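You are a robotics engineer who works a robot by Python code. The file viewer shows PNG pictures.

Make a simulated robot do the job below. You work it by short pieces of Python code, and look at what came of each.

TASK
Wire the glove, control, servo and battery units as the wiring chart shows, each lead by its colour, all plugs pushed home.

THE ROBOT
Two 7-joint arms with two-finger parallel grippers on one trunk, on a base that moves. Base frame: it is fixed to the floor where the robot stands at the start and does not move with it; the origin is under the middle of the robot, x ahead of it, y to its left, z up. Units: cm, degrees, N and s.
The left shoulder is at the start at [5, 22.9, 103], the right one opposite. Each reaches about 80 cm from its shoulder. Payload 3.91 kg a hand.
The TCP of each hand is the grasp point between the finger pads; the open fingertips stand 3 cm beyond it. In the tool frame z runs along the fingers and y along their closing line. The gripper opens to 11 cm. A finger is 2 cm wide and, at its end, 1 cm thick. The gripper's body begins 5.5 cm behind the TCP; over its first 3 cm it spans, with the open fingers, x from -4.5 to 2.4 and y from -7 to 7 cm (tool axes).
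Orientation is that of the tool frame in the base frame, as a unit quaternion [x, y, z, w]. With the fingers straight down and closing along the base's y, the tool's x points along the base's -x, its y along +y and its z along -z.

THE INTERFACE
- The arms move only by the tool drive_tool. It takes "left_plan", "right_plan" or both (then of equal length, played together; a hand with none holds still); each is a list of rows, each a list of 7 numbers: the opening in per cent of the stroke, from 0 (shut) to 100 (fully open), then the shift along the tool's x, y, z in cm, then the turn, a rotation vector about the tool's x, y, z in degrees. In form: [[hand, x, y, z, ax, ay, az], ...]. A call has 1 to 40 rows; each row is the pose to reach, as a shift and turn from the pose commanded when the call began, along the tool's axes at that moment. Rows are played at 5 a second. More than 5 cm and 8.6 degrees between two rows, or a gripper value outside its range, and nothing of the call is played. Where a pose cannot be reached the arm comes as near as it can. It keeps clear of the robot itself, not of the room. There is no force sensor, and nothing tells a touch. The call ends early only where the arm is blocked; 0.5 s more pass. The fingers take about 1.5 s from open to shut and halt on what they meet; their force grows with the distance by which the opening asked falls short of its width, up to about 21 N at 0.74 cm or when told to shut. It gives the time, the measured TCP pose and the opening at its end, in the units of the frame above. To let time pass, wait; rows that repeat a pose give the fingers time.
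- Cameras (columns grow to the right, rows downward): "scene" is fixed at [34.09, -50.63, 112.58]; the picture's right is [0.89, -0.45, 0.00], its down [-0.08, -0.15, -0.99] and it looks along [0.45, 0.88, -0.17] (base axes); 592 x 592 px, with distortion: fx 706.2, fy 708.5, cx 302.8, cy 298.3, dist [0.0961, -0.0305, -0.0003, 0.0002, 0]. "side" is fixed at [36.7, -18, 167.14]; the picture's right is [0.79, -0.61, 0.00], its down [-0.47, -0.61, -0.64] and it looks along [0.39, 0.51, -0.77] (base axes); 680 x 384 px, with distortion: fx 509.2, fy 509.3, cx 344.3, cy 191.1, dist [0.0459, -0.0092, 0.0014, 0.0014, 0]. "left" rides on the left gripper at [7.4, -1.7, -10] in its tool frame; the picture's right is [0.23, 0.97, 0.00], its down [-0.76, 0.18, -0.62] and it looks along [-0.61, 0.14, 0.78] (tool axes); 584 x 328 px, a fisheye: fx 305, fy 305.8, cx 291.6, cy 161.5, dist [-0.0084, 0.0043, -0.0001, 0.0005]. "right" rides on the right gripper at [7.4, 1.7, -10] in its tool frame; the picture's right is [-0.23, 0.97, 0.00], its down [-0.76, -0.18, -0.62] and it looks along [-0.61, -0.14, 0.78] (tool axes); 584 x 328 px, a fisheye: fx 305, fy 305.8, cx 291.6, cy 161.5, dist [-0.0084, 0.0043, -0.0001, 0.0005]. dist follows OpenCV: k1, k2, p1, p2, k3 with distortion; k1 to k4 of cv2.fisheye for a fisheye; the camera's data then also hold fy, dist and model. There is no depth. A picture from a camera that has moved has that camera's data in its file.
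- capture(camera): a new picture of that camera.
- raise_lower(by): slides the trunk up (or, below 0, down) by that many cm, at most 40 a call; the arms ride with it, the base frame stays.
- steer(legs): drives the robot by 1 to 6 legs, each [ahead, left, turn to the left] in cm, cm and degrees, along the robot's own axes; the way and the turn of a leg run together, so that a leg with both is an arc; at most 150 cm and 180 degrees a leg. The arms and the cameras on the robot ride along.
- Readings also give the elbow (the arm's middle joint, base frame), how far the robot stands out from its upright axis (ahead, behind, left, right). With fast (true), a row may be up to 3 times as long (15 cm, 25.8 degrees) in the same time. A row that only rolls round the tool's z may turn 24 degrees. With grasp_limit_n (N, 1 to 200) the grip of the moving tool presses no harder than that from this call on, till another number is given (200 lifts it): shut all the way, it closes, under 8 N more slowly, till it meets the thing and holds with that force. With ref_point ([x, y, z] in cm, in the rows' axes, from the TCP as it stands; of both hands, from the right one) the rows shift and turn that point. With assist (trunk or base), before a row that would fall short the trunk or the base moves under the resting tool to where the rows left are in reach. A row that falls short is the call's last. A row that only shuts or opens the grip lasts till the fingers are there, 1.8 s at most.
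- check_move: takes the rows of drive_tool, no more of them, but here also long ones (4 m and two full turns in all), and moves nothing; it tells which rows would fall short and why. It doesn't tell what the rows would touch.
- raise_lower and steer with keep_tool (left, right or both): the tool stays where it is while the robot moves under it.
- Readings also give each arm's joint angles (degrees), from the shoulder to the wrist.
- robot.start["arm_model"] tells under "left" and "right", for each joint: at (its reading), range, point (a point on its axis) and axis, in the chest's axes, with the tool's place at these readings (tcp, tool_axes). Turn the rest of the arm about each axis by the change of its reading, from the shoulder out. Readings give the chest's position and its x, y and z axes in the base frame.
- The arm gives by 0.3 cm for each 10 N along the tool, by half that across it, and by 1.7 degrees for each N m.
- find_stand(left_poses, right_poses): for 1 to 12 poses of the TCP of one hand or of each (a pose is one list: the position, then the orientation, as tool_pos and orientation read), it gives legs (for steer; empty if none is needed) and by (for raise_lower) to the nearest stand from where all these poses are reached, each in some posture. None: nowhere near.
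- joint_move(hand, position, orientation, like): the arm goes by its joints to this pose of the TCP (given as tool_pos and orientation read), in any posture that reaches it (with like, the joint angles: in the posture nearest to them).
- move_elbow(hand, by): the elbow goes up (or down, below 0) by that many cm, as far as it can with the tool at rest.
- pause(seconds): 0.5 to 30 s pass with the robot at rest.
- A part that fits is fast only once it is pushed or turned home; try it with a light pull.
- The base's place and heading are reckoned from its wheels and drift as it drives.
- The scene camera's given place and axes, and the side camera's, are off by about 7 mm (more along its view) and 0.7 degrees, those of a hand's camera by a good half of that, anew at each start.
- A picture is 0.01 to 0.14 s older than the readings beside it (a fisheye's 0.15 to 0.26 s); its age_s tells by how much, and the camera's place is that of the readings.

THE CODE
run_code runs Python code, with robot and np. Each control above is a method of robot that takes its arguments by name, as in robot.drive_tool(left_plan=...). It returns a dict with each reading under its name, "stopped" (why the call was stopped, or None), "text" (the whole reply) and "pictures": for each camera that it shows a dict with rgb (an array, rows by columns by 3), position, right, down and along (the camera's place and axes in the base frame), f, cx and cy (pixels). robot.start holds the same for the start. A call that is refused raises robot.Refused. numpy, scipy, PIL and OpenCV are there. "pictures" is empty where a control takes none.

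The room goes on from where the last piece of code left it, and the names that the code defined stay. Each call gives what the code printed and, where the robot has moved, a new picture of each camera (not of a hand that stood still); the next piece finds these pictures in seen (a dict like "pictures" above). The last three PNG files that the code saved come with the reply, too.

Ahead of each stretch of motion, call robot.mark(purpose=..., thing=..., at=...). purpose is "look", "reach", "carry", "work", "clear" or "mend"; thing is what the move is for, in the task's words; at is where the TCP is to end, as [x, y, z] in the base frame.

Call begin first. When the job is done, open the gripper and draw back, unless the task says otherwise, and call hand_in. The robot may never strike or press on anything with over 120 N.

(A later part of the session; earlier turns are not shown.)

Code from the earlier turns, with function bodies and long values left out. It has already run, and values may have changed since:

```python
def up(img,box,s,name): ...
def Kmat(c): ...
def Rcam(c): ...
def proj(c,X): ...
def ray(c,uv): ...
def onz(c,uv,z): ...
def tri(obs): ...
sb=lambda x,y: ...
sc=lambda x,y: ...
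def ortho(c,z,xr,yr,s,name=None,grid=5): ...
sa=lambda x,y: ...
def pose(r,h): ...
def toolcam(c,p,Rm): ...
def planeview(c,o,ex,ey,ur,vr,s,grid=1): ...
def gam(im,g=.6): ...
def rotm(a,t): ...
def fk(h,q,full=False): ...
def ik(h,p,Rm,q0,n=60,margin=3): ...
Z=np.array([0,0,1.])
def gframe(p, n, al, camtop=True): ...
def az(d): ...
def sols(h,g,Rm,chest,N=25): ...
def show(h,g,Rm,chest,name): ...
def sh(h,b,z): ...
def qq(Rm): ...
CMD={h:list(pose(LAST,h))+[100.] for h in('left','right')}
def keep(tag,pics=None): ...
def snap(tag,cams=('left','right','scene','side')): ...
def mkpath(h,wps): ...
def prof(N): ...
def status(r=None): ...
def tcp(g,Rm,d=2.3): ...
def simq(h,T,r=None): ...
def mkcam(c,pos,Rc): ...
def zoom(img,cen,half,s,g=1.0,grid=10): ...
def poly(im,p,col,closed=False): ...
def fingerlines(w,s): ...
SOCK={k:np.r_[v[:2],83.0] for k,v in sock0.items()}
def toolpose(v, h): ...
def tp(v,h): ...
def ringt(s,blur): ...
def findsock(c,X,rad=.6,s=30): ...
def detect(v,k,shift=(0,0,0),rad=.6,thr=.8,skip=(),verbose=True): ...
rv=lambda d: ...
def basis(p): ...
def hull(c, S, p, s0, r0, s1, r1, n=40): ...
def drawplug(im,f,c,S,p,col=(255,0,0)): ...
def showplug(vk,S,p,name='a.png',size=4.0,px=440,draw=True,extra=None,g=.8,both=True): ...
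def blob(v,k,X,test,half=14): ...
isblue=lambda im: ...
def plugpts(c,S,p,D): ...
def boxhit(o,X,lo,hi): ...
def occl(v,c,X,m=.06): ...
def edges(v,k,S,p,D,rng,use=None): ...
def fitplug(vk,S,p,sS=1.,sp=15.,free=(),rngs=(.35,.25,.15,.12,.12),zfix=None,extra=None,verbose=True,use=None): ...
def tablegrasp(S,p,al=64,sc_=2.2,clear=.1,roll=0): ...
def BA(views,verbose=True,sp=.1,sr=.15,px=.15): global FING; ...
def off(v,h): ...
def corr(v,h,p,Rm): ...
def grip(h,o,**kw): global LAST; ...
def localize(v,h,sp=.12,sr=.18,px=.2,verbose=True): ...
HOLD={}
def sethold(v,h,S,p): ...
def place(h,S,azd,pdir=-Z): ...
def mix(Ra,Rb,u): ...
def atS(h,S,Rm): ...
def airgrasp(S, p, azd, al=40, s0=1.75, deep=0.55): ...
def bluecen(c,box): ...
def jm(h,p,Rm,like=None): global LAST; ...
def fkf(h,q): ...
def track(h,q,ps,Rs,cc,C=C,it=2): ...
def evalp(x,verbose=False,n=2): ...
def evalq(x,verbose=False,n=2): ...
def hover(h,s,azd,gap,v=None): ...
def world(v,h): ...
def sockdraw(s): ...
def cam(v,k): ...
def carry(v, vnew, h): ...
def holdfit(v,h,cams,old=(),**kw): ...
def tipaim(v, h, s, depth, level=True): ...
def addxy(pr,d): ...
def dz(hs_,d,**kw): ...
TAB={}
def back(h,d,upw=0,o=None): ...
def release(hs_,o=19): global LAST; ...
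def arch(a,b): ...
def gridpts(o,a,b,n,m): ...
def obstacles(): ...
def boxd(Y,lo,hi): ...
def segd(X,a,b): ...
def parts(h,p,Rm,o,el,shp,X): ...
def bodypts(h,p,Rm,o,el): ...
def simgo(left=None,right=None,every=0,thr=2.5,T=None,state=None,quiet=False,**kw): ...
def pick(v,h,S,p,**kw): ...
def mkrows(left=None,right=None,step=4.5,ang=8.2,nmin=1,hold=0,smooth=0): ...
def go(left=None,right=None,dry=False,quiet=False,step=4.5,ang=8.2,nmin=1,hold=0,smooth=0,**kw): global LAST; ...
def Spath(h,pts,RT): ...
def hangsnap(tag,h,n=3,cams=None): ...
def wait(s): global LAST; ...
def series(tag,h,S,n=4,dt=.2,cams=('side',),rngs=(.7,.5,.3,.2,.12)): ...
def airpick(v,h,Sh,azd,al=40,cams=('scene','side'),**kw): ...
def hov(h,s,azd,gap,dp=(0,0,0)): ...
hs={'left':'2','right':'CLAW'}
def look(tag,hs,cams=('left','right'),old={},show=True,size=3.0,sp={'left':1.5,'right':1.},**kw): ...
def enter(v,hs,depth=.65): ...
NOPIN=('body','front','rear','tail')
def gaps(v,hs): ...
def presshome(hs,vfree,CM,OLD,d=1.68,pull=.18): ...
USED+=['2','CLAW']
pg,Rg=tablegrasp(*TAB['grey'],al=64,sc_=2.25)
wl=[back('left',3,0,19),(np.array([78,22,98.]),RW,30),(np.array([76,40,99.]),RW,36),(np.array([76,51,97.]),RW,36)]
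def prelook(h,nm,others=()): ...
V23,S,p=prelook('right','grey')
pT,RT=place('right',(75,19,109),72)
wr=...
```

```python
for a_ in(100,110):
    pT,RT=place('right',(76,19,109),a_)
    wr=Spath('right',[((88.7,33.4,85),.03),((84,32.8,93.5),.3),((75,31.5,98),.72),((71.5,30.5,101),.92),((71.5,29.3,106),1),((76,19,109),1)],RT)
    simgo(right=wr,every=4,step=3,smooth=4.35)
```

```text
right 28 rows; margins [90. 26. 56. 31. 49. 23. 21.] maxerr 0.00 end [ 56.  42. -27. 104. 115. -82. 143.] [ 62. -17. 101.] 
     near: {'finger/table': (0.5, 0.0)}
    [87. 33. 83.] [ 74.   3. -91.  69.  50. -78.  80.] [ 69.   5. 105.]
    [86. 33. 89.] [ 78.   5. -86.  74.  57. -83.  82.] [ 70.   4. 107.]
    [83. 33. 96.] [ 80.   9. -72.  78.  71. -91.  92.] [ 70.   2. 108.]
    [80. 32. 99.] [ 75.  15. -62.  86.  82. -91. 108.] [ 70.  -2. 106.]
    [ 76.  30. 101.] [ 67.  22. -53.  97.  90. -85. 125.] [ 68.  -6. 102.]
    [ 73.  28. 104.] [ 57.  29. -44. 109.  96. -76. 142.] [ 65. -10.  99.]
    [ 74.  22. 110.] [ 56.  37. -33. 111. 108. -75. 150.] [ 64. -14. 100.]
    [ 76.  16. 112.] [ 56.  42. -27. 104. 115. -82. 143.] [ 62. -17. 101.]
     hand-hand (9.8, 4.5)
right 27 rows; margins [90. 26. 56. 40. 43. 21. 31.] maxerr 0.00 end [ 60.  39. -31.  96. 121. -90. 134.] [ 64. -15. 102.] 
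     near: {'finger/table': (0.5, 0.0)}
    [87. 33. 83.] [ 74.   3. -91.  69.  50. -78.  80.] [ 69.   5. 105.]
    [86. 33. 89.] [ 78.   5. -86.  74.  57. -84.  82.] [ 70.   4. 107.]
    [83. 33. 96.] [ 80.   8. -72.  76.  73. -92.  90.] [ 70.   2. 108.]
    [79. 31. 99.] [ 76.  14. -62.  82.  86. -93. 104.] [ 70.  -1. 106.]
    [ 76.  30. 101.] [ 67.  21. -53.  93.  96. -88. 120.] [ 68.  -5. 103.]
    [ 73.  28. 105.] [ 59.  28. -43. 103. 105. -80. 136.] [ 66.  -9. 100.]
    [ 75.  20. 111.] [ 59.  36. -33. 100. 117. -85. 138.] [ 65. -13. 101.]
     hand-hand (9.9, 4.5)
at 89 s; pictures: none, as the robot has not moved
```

```python
pT,RT=place('right',(76,19,109),100)
wr=Spath('right',[((88.7,33.4,85),.03),((84,32.8,93.5),.3),((75,31.5,98),.72),((71.5,30.5,101),.92),((71.5,29.3,106),1),((76,19,109),1)],RT)
robot.mark(purpose='carry',thing='grey lead',at=list(pT))
go(right=wr,step=3,smooth=4.35)
Sg=np.array([74.4,21.8,90.8]);pa,Ra=airgrasp(Sg,-Z,-80)
wl=[(pa-6.5*az(-80)+.5*Z,Ra,36)];simgo(left=wl,step=3.2)
robot.mark(purpose='reach',thing='grey lead, second plug',at=list(pa))
go(left=wl,step=3.2);wait(6)
V25=snap('hang');showplug([(V25,k) for k in('left','side','scene')],Sg,-Z,size=6)
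```

```text
left tcp [75.92 51.11 97.04] err [-0.08  0.11  0.04] rot [-0.24 -0.06  0.21] open 3.92 q [ 62  62 -56 101 106 -71 -45] elb [ 44.  74. 106.]
right tcp [ 76.56  16.41 111.48] err [ 0.07  0.2  -0.23] rot [-0.12 -0.18  0.22] open 0.99 q [ 57  43 -28 104 116 -82 142] elb [ 63. -17. 101.]
t 95.0 chest [31.4, 22.7, 112.74] stopped None
left 9 rows; margins [105.  60.  80.  33.  58.  44. 127.] maxerr 0.00 end [ 65.  37. -67. 111.  88. -66. -21.] [ 55.  66. 103.] 
     near: {}
     hand-hand (13.9, 9.0)
left tcp [72.81 29.73 94.95] err [-0.19 -0.02  0.02] rot [0.14 0.08 0.16] open 3.92 q [ 66  37 -68 111  88 -66 -21] elb [ 55.  66. 103.]
right tcp [ 76.55  16.42 111.45] err [ 0.06  0.21 -0.26] rot [-0.11 -0.32  0.14] open 0.99 q [ 56  43 -28 104 116 -81 142] elb [ 62. -17. 101.]
t 97.3 chest [31.45, 22.72, 112.96] stopped None
at 103 s; pictures: scene, right, left, side, a.png
```

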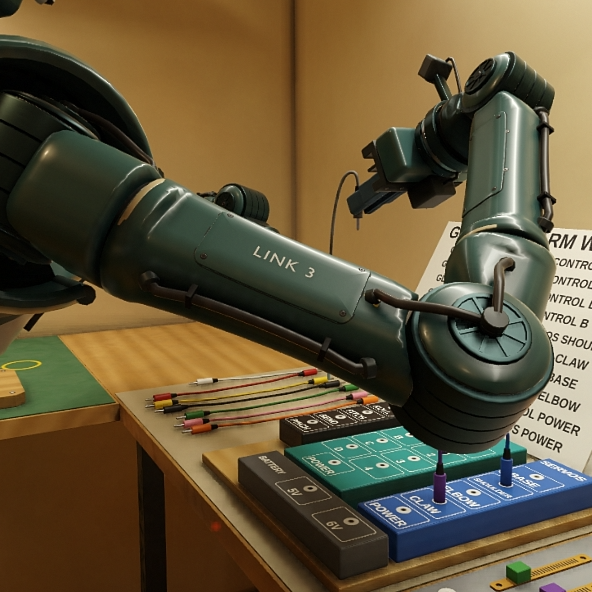

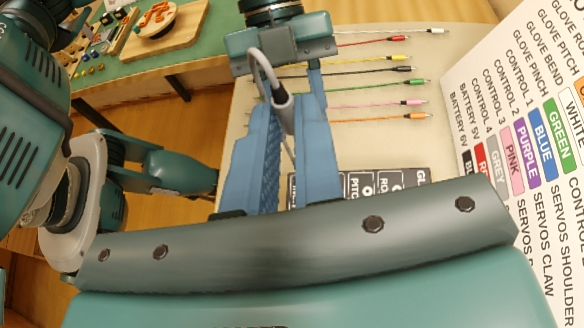

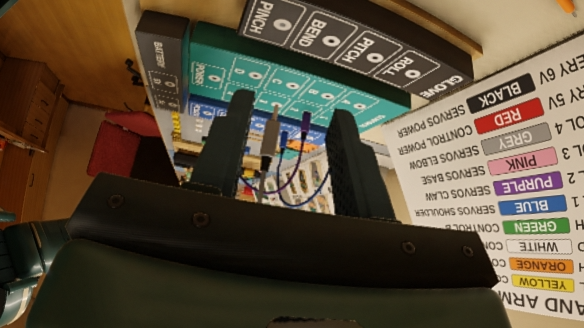

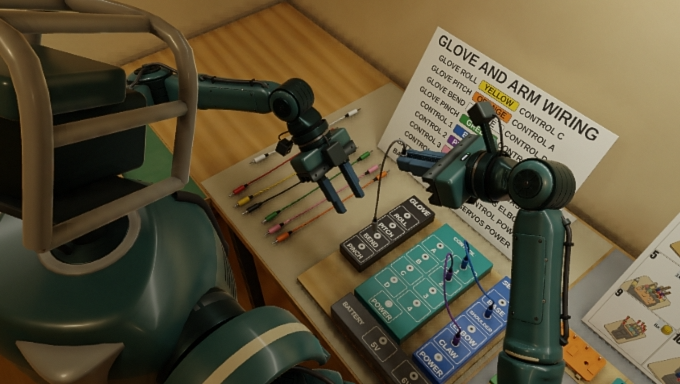

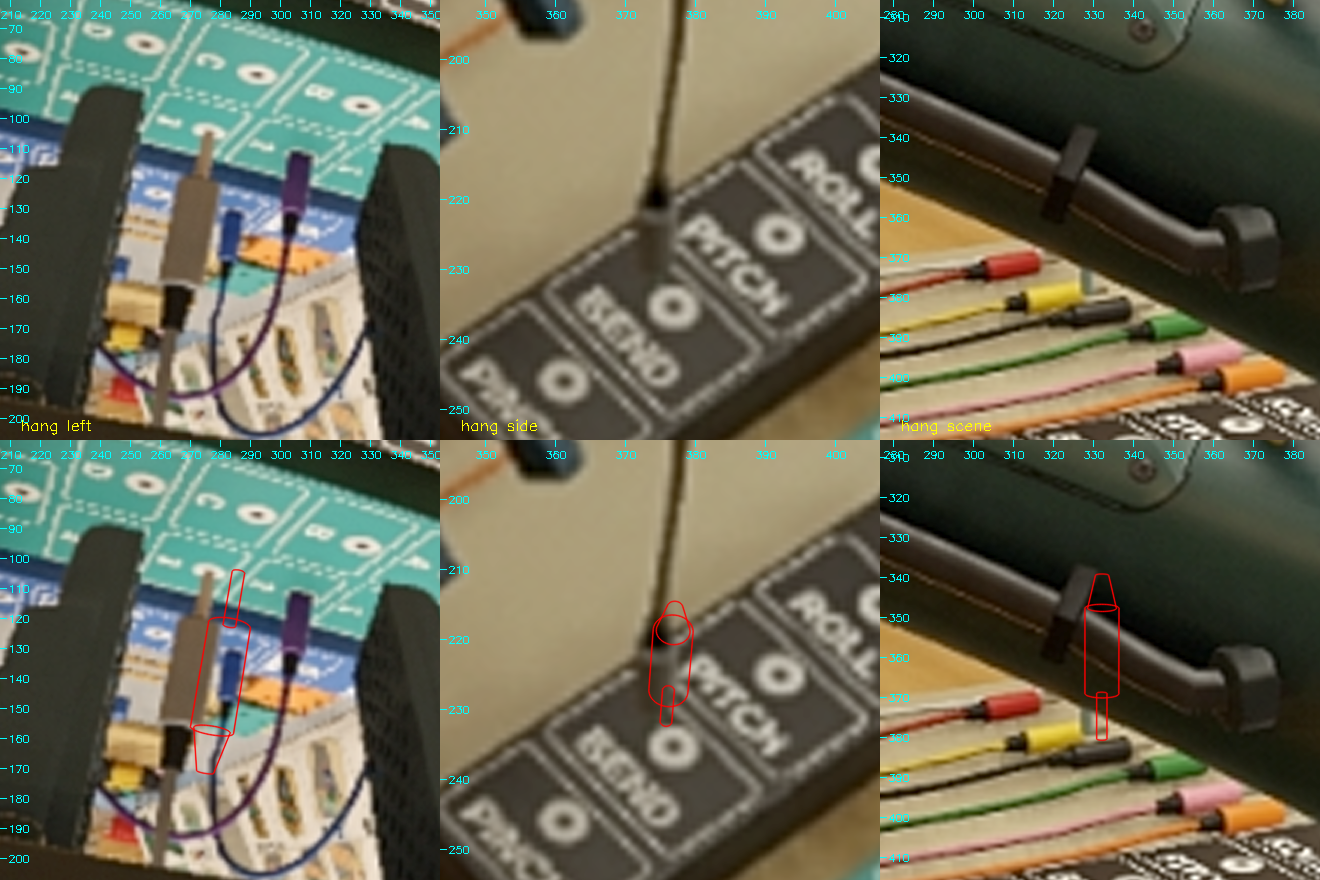

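```python
def loc2(v):
    for g in('left','right'):detect(v,g,verbose=False,skip=USED);localize(v,g,verbose=False)
def hangfit(v,h,S,cams=('side',),rngs=(.35,.25,.15,.12)):
    S,p,_=fitplug([(v,k) for k in(h,)+tuple(cams)],S,-Z,sp=2,rngs=rngs);return S
loc2(V25);X,e=tri([(cam(V25,'left'),(265.5,155.5)),(cam(V25,'side'),(374.5,221))]);print(X,e)
Sa=hangfit(V25,'left',X-2.62*Z);wait(1.25);V26=snap('hang');loc2(V26);Sh=hangfit(V26,'left',Sa,rngs=(.5,.35,.25,.15,.12));print(Sh-Sa)
showplug([(V26,k) for k in('left','side')],Sh,-Z,'b.png',size=3.5,both=False)
if np.linalg.norm(Sh-Sa)<.4:
    V27=airpick(V26,'left',(Sh+Sa)/2,-80,cams=())
```

```text
[73.72 21.65 93.45] [array([0.3, 0.2]), array([-0.1,  0.1])]
S [73.77 21.77 90.97] p [0.017, -0.018, -1.0] sd [0.01 0.03 0.01 0.76 0.42] n [52, 48] med 0.22 {}
S [73.77 21.78 90.98] p [0.019, -0.022, -1.0] sd [0.01 0.03 0.01 0.74 0.44] n [51, 45] med 0.24 {}
[-0.    0.01  0.01]
open 0.98
left loc n 11 d [ 0.08 -0.02 -0.   -0.05 -0.03  0.15] rms 0.08 act-cmd [-0.07  0.02 -0.07] [ 0.13 -0.08  0.07]
right loc n 1 d [ 0.03 -0.06 -0.02 -0.08 -0.03 -0.02] rms 0.01 act-cmd [ 0.16  0.09 -0.2 ] [-0.18 -0.23  0.24]
expected (array([1.08, 0.  , 3.82]), array([0.64, 0.  , 0.77]))
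S [73.77 21.73 90.99] p [0.002, -0.03, -1.0] sd [0.04 0.15 0.08 1.36 0.56] n [25] med 0.15 {}
left hold S [ 1.04 -0.05  3.84] p [ 0.62 -0.01  0.79] alpha 38.2
at 107 s; pictures: scene, left, side, b.png, a.png
```

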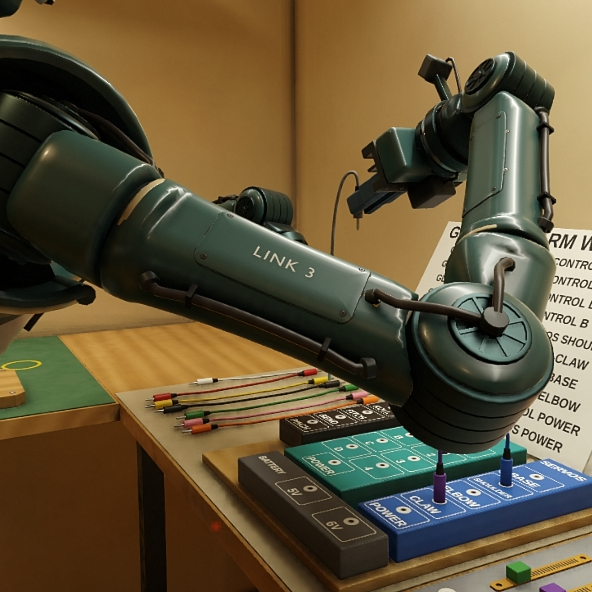

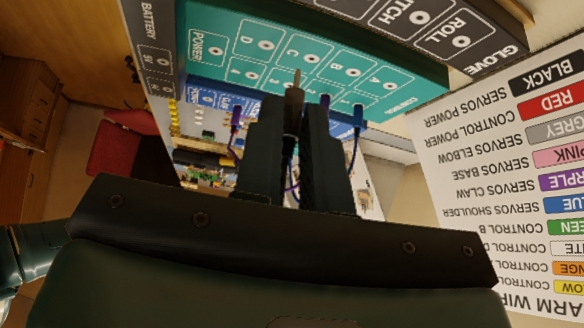

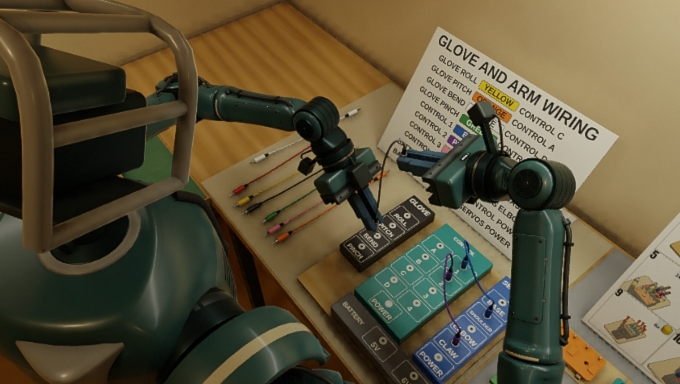

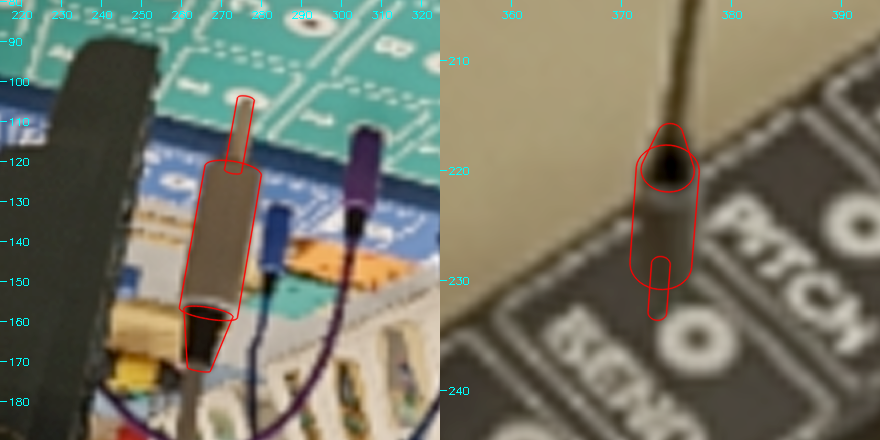

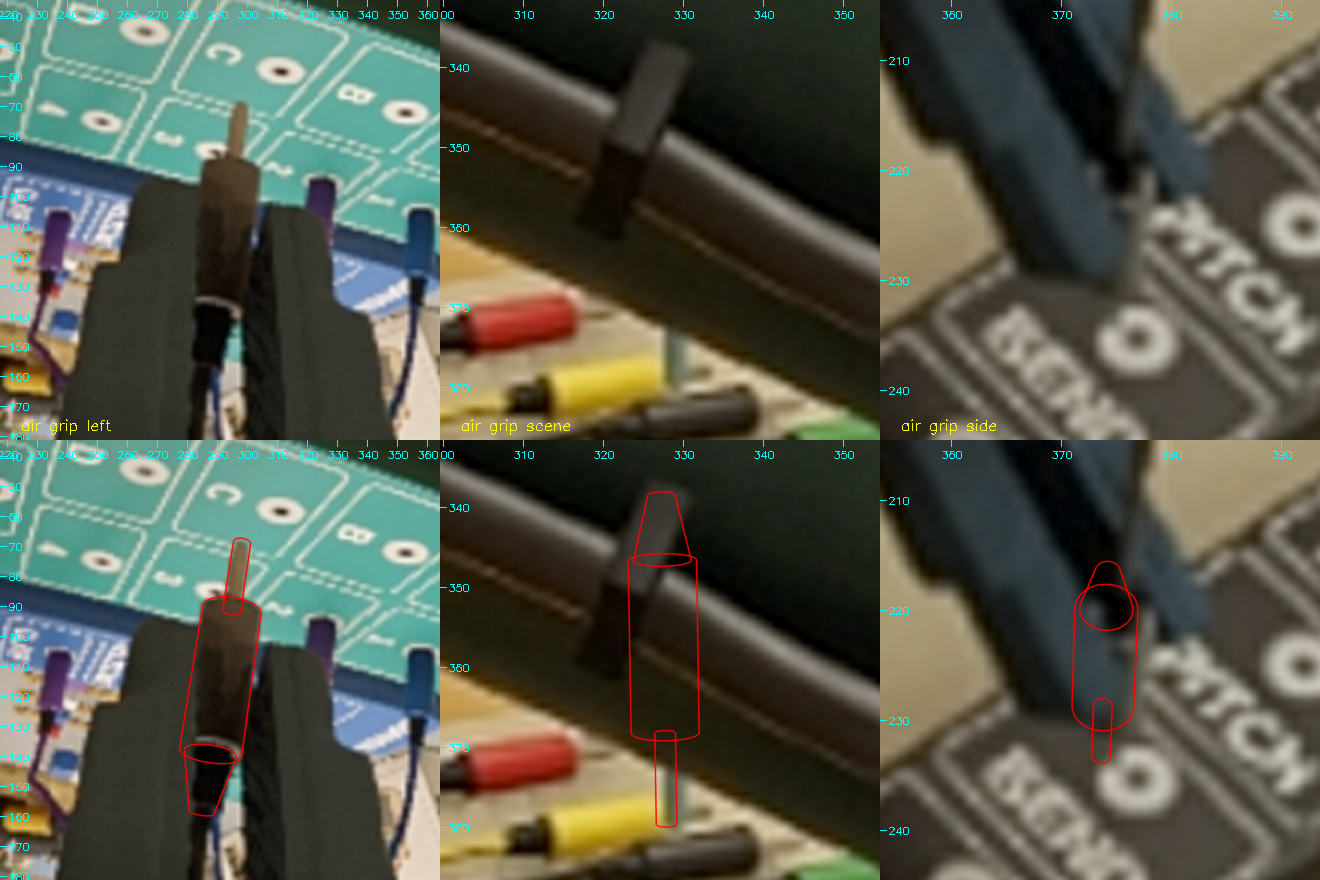

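```python
_edges0=edges
def edges(v,k,S,p,D,rng,use=None): return _edges0(v,k,S,p,D,rng,v.get('use_'+k,use))
_carry0=carry
def carry(v,vnew,h):
    w=_carry0(v,vnew,h);w.update({k:x for k,x in v.items() if k.startswith('use_')});return w
V27['use_scene']=('pin','tip');HOLD['left']=(HOLD['left'][0]+.15*np.array([-.77,0,.64]),np.array([.66,0,.751]))
S,p=holdfit(V27,'left',('left','scene'),sp=1.5,rngs=(.2,.15,.1))
H0={h:HOLD[h] for h in HOLD}
pl,Rl=hov('left','4',-80,.45,(0,0,0));pr,Rr=hov('right','ELBOW',90,.45,(.1,.03,0))
wl=[(pl+np.array([0,2,3.5]),Rl,0),(pl+1.2*Z,Rl,0),(pl,Rl,0)];wr=[(pr+np.array([-.3,6,19]),mix(CMD['right'][1],Rr,.7),0),(pr+np.array([0,-.8,9]),Rr,0),(pr+np.array([0,0,2.5]),Rr,0),(pr,Rr,0)]
simgo(left=wl,right=wr,step=3.2,every=3)
rows,T=mkrows(wl,wr,3.2)
print([round(float(np.linalg.norm(T['left'][0][i]+T['left'][1][i].apply(HOLD['left'][0])-T['right'][0][i]-T['right'][1][i].apply(HOLD['right'][0]))),1) for i in range(len(T['left'][0]))])
```

```text
S [73.83 21.51 90.87] p [-0.008, 0.011, -1.0] sd [0.01 0.04 0.03 0.94 0.5 ] n [25, 8] med 0.16 {}
left hold S [ 0.95 -0.02  4.07] p [ 0.65 -0.01  0.76] alpha 40.6
left 14 rows; margins [102.  28.  68.  38.  82.  50. 157.] maxerr 0.00 end [ 65.   6. -79.  93.  68. -59.  -6.] [ 61.  51. 100.] 
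     near: {}
    [74. 23. 95.] [ 67.  26. -70. 106.  82. -65. -15.] [ 58.  62. 102.]
    [73. 20. 95.] [ 68.  21. -72. 105.  79. -65. -10.] [ 60.  59. 102.]
    [73. 16. 94.] [ 68.  15. -74. 102.  75. -64.  -7.] [ 61.  56. 102.]
    [73. 13. 93.] [ 68.  10. -75.  98.  72. -62.  -5.] [ 61.  53. 102.]
    [73. 10. 91.] [ 66.   5. -78.  94.  69. -60.  -5.] [ 62.  51. 101.]
right 14 rows; margins [ 74.  66. 119.  39.  35.  30.  30.] maxerr 0.00 end [  8.  58.  -7.  89. 122. -81.  96.] [ 47. -25.  97.] 
     near: {'finger/purple': (1.8, 11.5), 'finger/blue': (2.2, 14.0), 'finger/units': (2.4, 14.0)}
    [ 76.  16. 112.] [ 56.  43. -28. 104. 116. -81. 142.] [ 62. -17. 101.]
    [ 77.   9. 110.] [ 48.  54. -20. 104. 122. -84. 136.] [ 58. -22. 102.]
    [ 77.   2. 107.] [ 33.  63. -11. 102. 127. -84. 125.] [ 53. -25. 102.]
    [ 77.  -4. 100.] [ 16.  66.  -3.  96. 129. -85. 110.] [ 49. -27. 101.]
    [77. -4. 92.] [  9.  61.  -5.  92. 124. -81. 101.] [ 47. -25.  98.]
     hand-hand (8.4, 13.5)
[18.4, 18.5, 18.5, 18.4, 18.1, 17.8, 17.4, 16.8, 16.0, 15.0, 13.6, 11.8, 10.4, 10.1, 10.1]
at 107 s; pictures: none, as the robot has not moved
```

```python
robot.mark(purpose='carry',thing='grey lead',at=list(pl))
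go(left=wl,right=wr,step=3.2,hold=1)
hs={'left':'4','right':'ELBOW'};CM={'left':('left','right'),'right':('left','right')};OLD={'left':[(V27,'scene')]}
V28=look('hover',hs,CM,OLD)
```

```text
left tcp [72.55 10.27 89.45] err [-0.1  -0.03 -0.06] rot [-0.08 -0.13  0.18] open 0.98 q [ 65   6 -79  93  68 -58  -6] elb [ 61.  51. 100.]
right tcp [76.94 -3.61 88.6 ] err [-0.12  0.08  0.09] rot [-0.15  0.01  0.29] open 0.99 q [  8  59  -8  90 122 -81  96] elb [ 47. -25.  97.]
t 110.5 chest [31.43, 22.58, 112.89] stopped None
left loc n 8 d [ 0.1   0.01 -0.02 -0.03  0.06  0.13] rms 0.12 act-cmd [-0.04 -0.02 -0.03] [-0.13 -0.08  0.16]
right loc n 5 d [ 0.08  0.03 -0.19  0.07  0.02 -0.04] rms 0.04 act-cmd [-0.04  0.05 -0.13] [-0.04  0.09  0.31]
S [72.94  8.44 85.8 ] p [0.002, -0.006, -1.0] sd [0.01 0.02 0.01 0.39 0.33] n [26, 28, 8] med 0.26 {}
left hold S [ 0.99 -0.02  4.  ] p [ 0.65 -0.01  0.76] alpha 40.5
    left 4 tip-sock [-0.04  0.04  0.44] shoulder gap 1.84
S [76.99 -0.81 85.83] p [0.0, -0.008, -1.0] sd [0.03 0.09 0.12 0.64 0.41] n [3, 16] med 0.22 {}
right hold S [-1.04 -0.01  3.66] p [-0.9   0.    0.43] alpha 64.4
    right ELBOW tip-sock [-0.18  0.    0.48] shoulder gap 1.88
at 111 s; pictures: scene, right, left, side, a.png, b.png
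```

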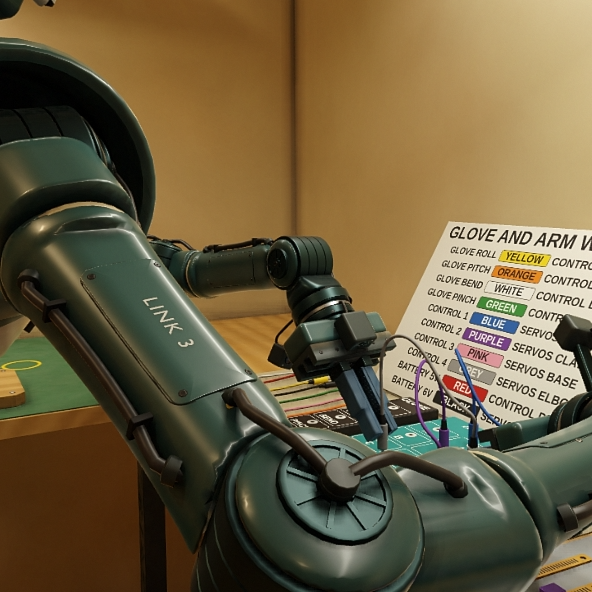

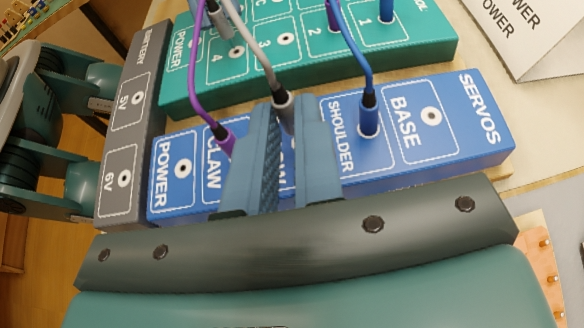

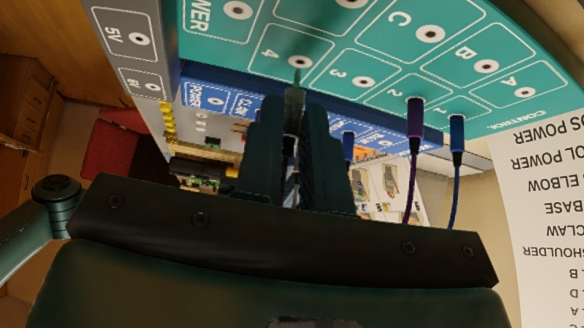

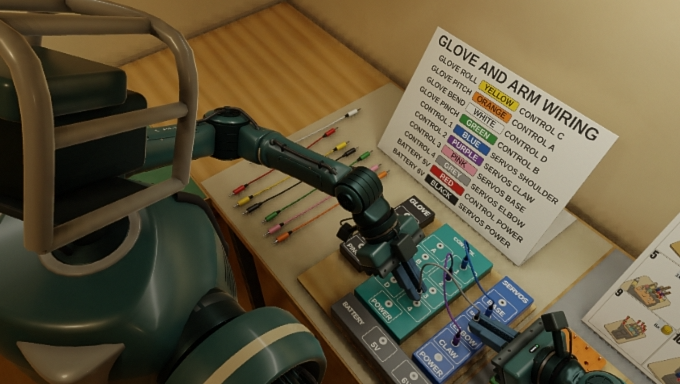

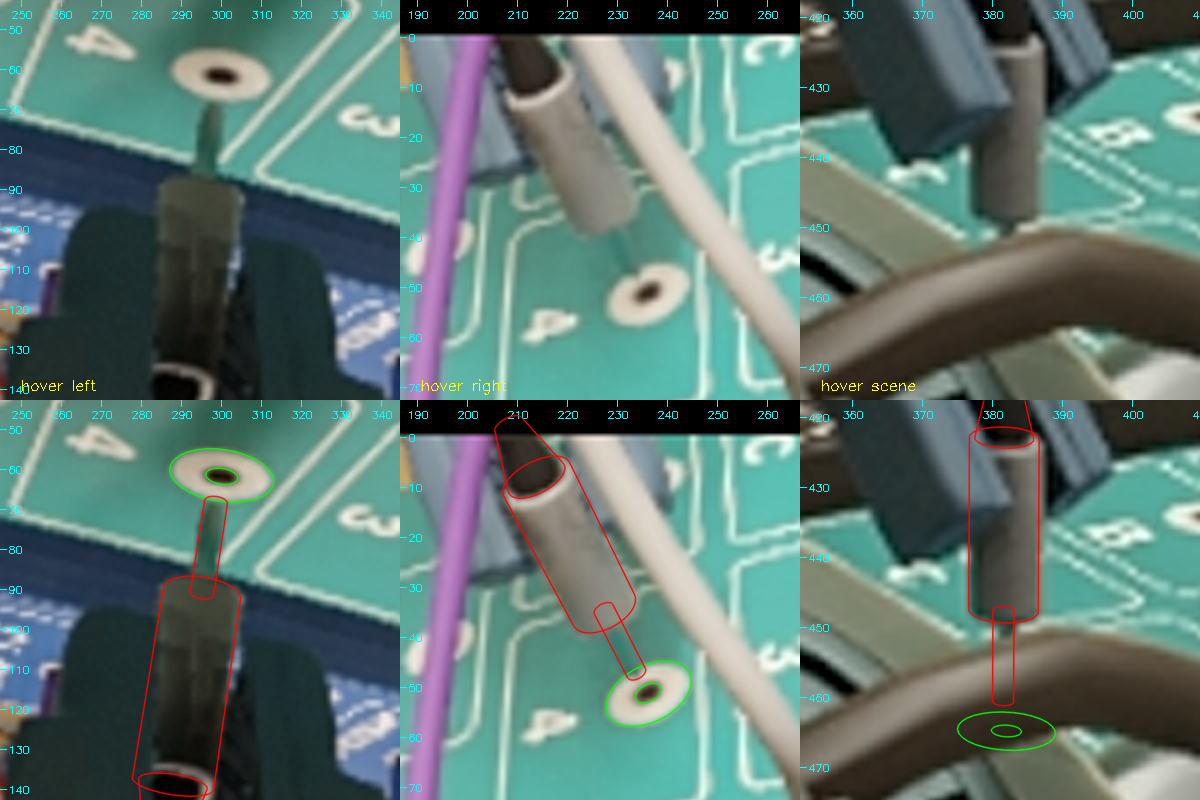

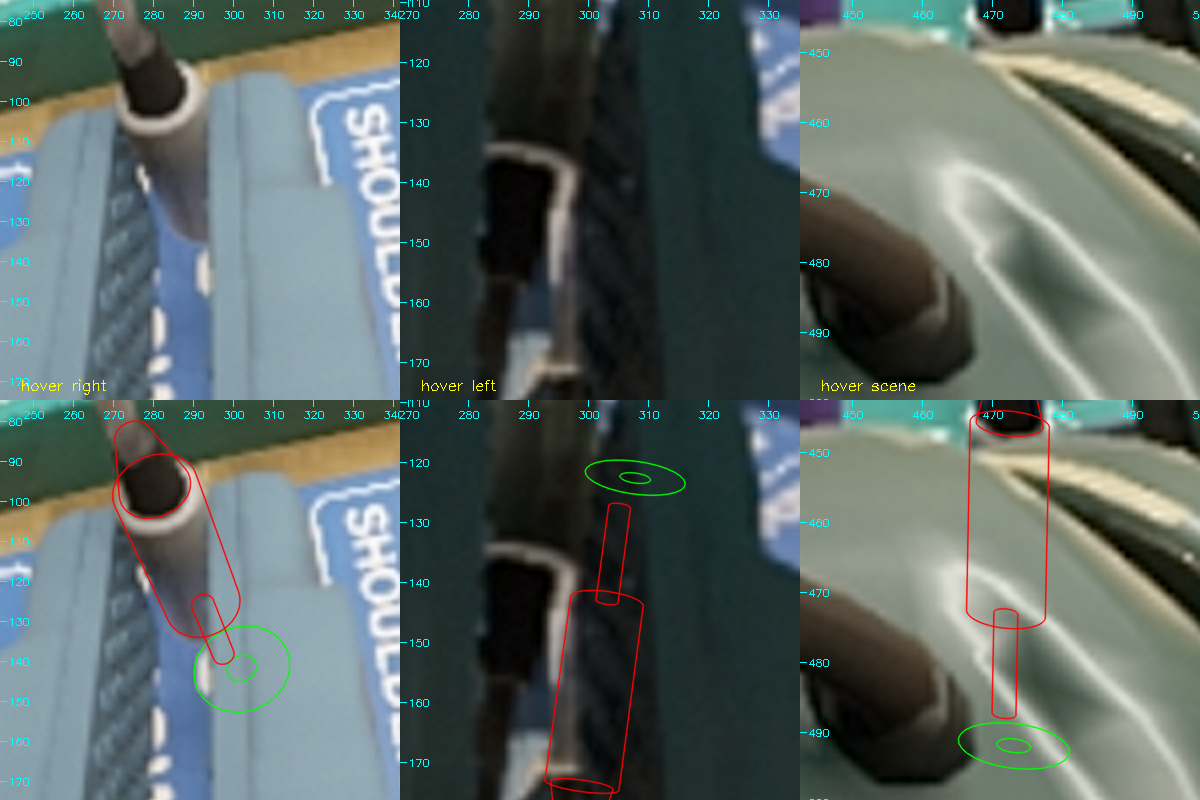

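```python
V28['use_scene']=('body','rear','front')
S,p=holdfit(V28,'left',('left','right','scene'),[(V27,'scene')],sp=1);print(S+1.4*p-SOCK['4'])
V27.pop('use_scene');V27['use_scene']=('pin','tip')
for w in(V26,V25): 
    HOLD['right']=H0['right']
    S,p=holdfit(V28,'right',('right',),[(w,'scene'),(w,'side')],sp=1);print(S+1.4*p-SOCK['ELBOW'])
showplug([(V28,'right'),(carry(V26,V28,'right'),'scene'),(carry(V26,V28,'right'),'side')],S,p,size=3.2,draw=True,
  extra=lambda im,f,c:[poly(im,f(proj(c,tp(V28,'right')[0]+L@tp(V28,'right')[1].T)),(0,255,0)) for s in(-1,1) for L in fingerlines(1.0,s)+[np.array([[-1,s*1.5,0],[-1,s*1.5,3],[1,s*1.5,3]])]])
```

```text
S [72.95  8.43 85.8 ] p [-0.001, -0.006, -1.0] sd [0.01 0.02 0.01 0.42 0.34] n [26, 28, 25, 8] med 0.25 {}
left hold S [ 0.98 -0.02  4.01] p [ 0.65 -0.01  0.76] alpha 40.5
[-0.03  0.03  0.44]
S [76.99 -0.84 85.82] p [-0.002, -0.018, -1.0] sd [0.02 0.02 0.02 0.55 0.4 ] n [16, 22, 17] med 0.22 {}
right hold S [-1.06 -0.01  3.64] p [-0.91 -0.    0.42] alpha 65.0
[-0.18 -0.04  0.47]
S [76.99 -0.83 85.82] p [0.0, -0.016, -1.0] sd [0.02 0.03 0.02 0.56 0.4 ] n [16, 22, 17] med 0.24 {}
right hold S [-1.06 -0.01  3.65] p [-0.91  0.    0.42] alpha 64.9
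[-0.17 -0.03  0.47]
at 111 s; pictures: a.png
```

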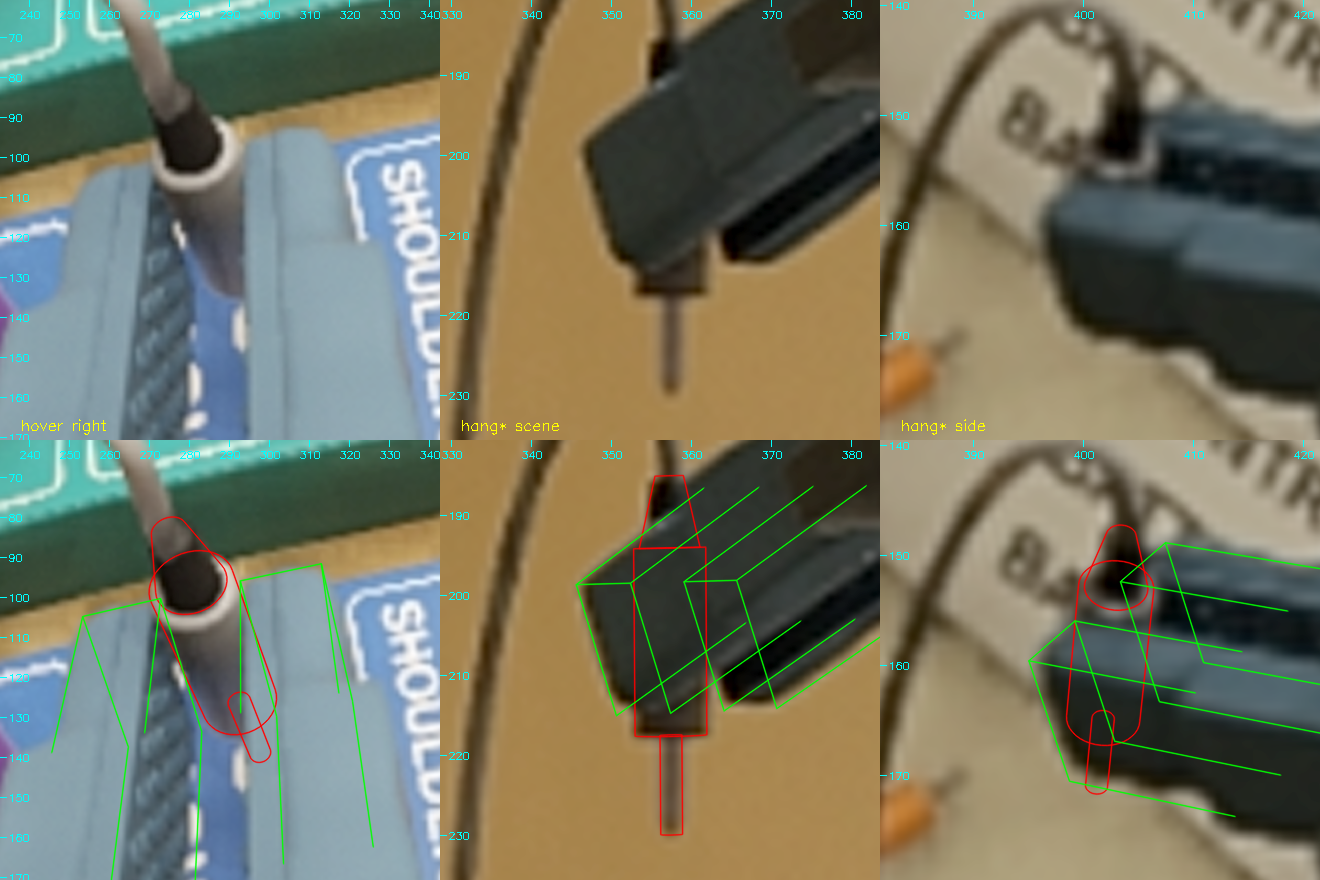

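```python
H0={h:HOLD[h] for h in HOLD};OLD={'left':[(V27,'scene')],'right':[(V26,'scene')]};CM={'left':('left','right'),'right':('right',)}
robot.mark(purpose='work',thing='grey lead',at=list(tipaim(V28,'left','4',1.4)[0]))
enter(V28,hs)
V29=look('enter',hs,CM,OLD,use=NOPIN,size=2.4)
```

```text
left loc n 9 d [-0.05 -0.09 -0.05 -0.07  0.09  0.04] rms 0.13 act-cmd [-0.04  0.04  0.26] [-0.02 -0.02  0.06]
right loc n 5 d [-0.04 -0.01 -0.08 -0.    0.05  0.02] rms 0.02 act-cmd [ 0.05 -0.02  0.4 ] [ 0.41 -0.42  0.43]
S [72.98  8.48 84.99] p [0.008, 0.003, -1.0] sd [0.01 0.02 0.01 0.48 0.37] n [16, 24, 8] med 0.21 {}
left hold S [ 1. -0.  4.] p [ 0.65 -0.    0.76] alpha 40.4
    left 4 tip-sock [ 0.02  0.09 -0.36] shoulder gap 1.04
S [77.25 -0.9  85.26] p [0.008, -0.001, -1.0] sd [0.02 0.03 0.02 0.53 0.41] n [15, 12] med 0.15 {}
right hold S [-1.08 -0.03  3.63] p [-0.91  0.    0.42] alpha 65.4
    right ELBOW tip-sock [ 0.1  -0.07 -0.1 ] shoulder gap 1.30
at 112 s; pictures: scene, right, left, side, a.png, b.png
```

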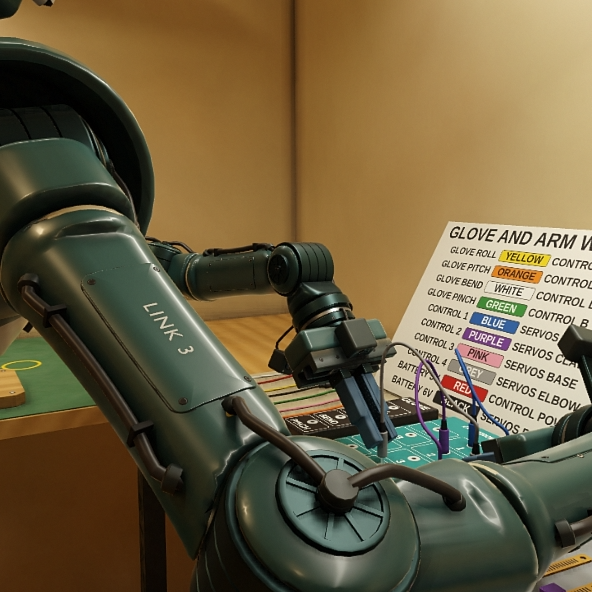

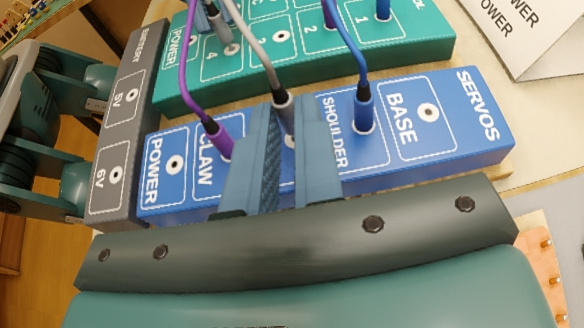

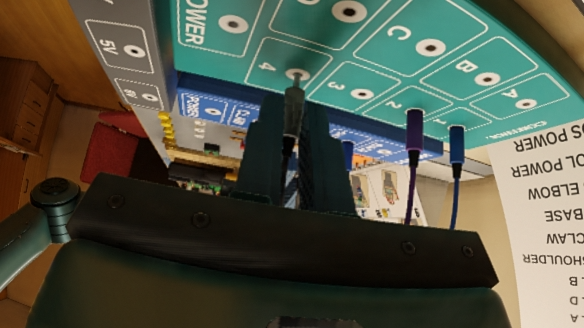

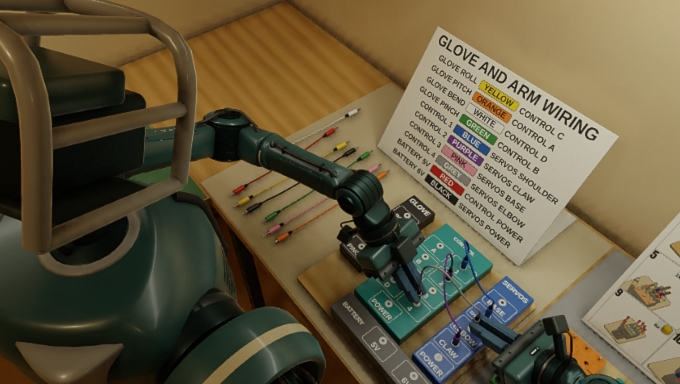

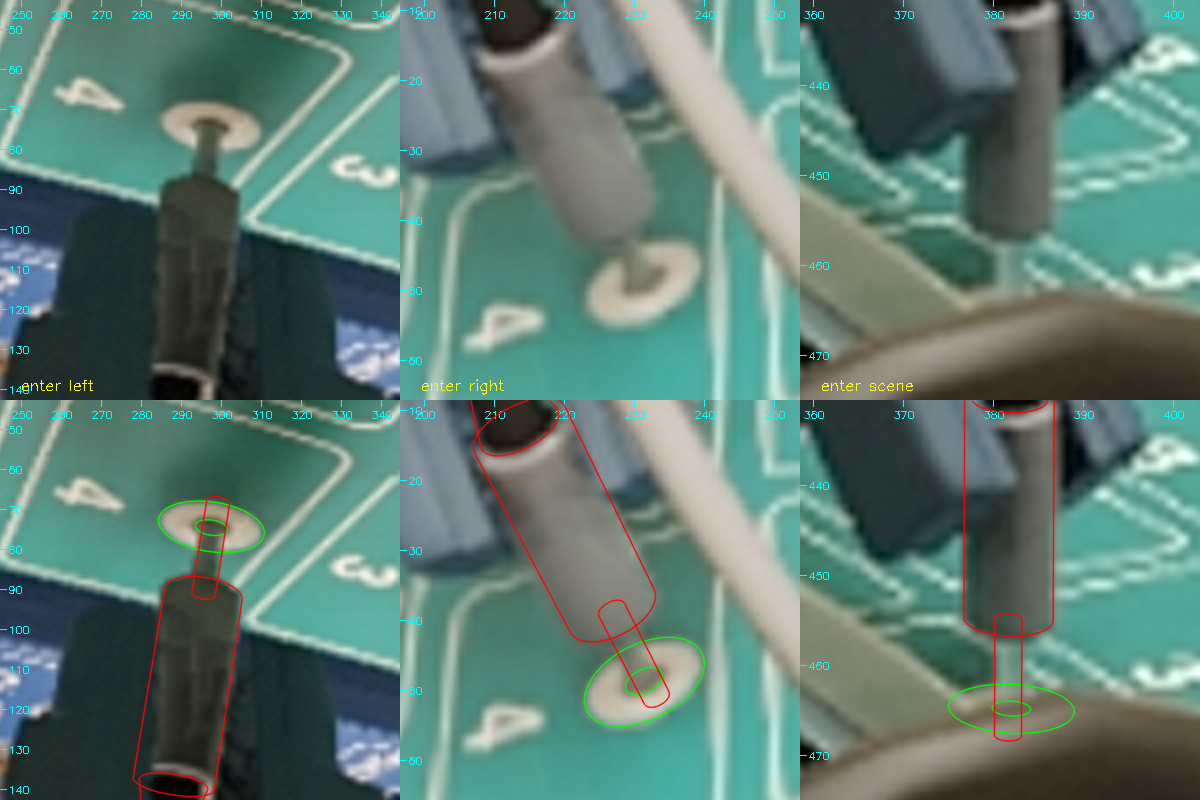

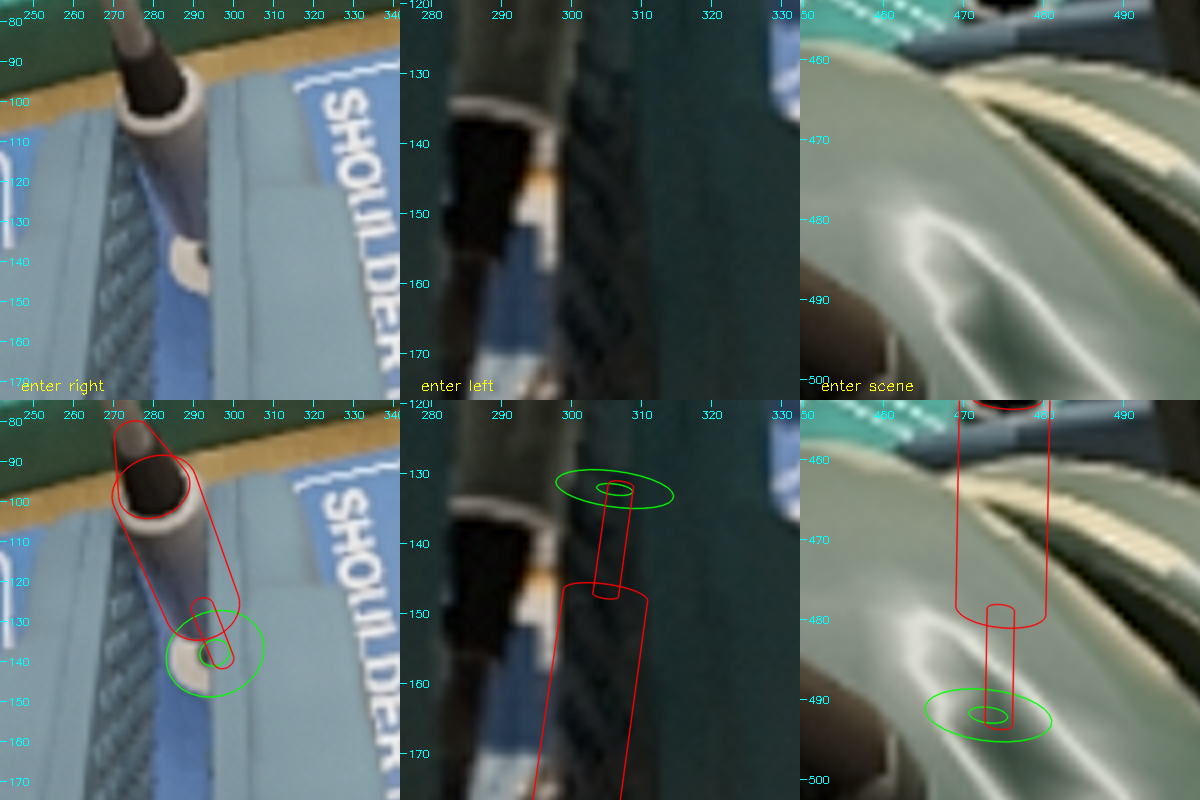

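```python
def retry(h,dxy,lift=.55):
    p=CMD[h][0];d=np.r_[dxy,0]
    go(**{h:[(p+lift*Z+.6*d,None,None),(p+lift*.9*Z+d,None,None),(p+d,None,None)]},step=.3,nmin=5,quiet=True)
robot.mark(purpose='mend',thing='grey lead',at=list(CMD['right'][0]))
retry('right',(-.11,.06))
V30=look('enter',hs,CM,OLD,use=NOPIN,size=2.4)
```

```text
left loc n 9 d [-0.05 -0.09 -0.06 -0.05  0.07  0.06] rms 0.11 act-cmd [-0.03  0.03  0.21] [0.01 0.05 0.01]
right loc n 5 d [ 0.02 -0.06 -0.06 -0.04  0.   -0.04] rms 0.01 act-cmd [ 0.07 -0.02  0.18] [ 0.24 -0.08  0.09]
S [72.98  8.48 84.94] p [0.008, 0.002, -1.0] sd [0.01 0.02 0.01 0.49 0.37] n [16, 26, 8] med 0.21 {}
left hold S [ 1.   -0.01  4.  ] p [ 0.65 -0.    0.76] alpha 40.4
    left 4 tip-sock [ 0.01  0.09 -0.41] shoulder gap 0.99
S [77.17 -0.84 85.02] p [0.001, -0.004, -1.0] sd [0.02 0.03 0.02 0.54 0.41] n [15, 12] med 0.15 {}
right hold S [-1.08 -0.02  3.63] p [-0.91  0.    0.42] alpha 65.4
    right ELBOW tip-sock [ 0.01 -0.02 -0.33] shoulder gap 1.07
at 114 s; pictures: scene, side, a.png, b.png
```

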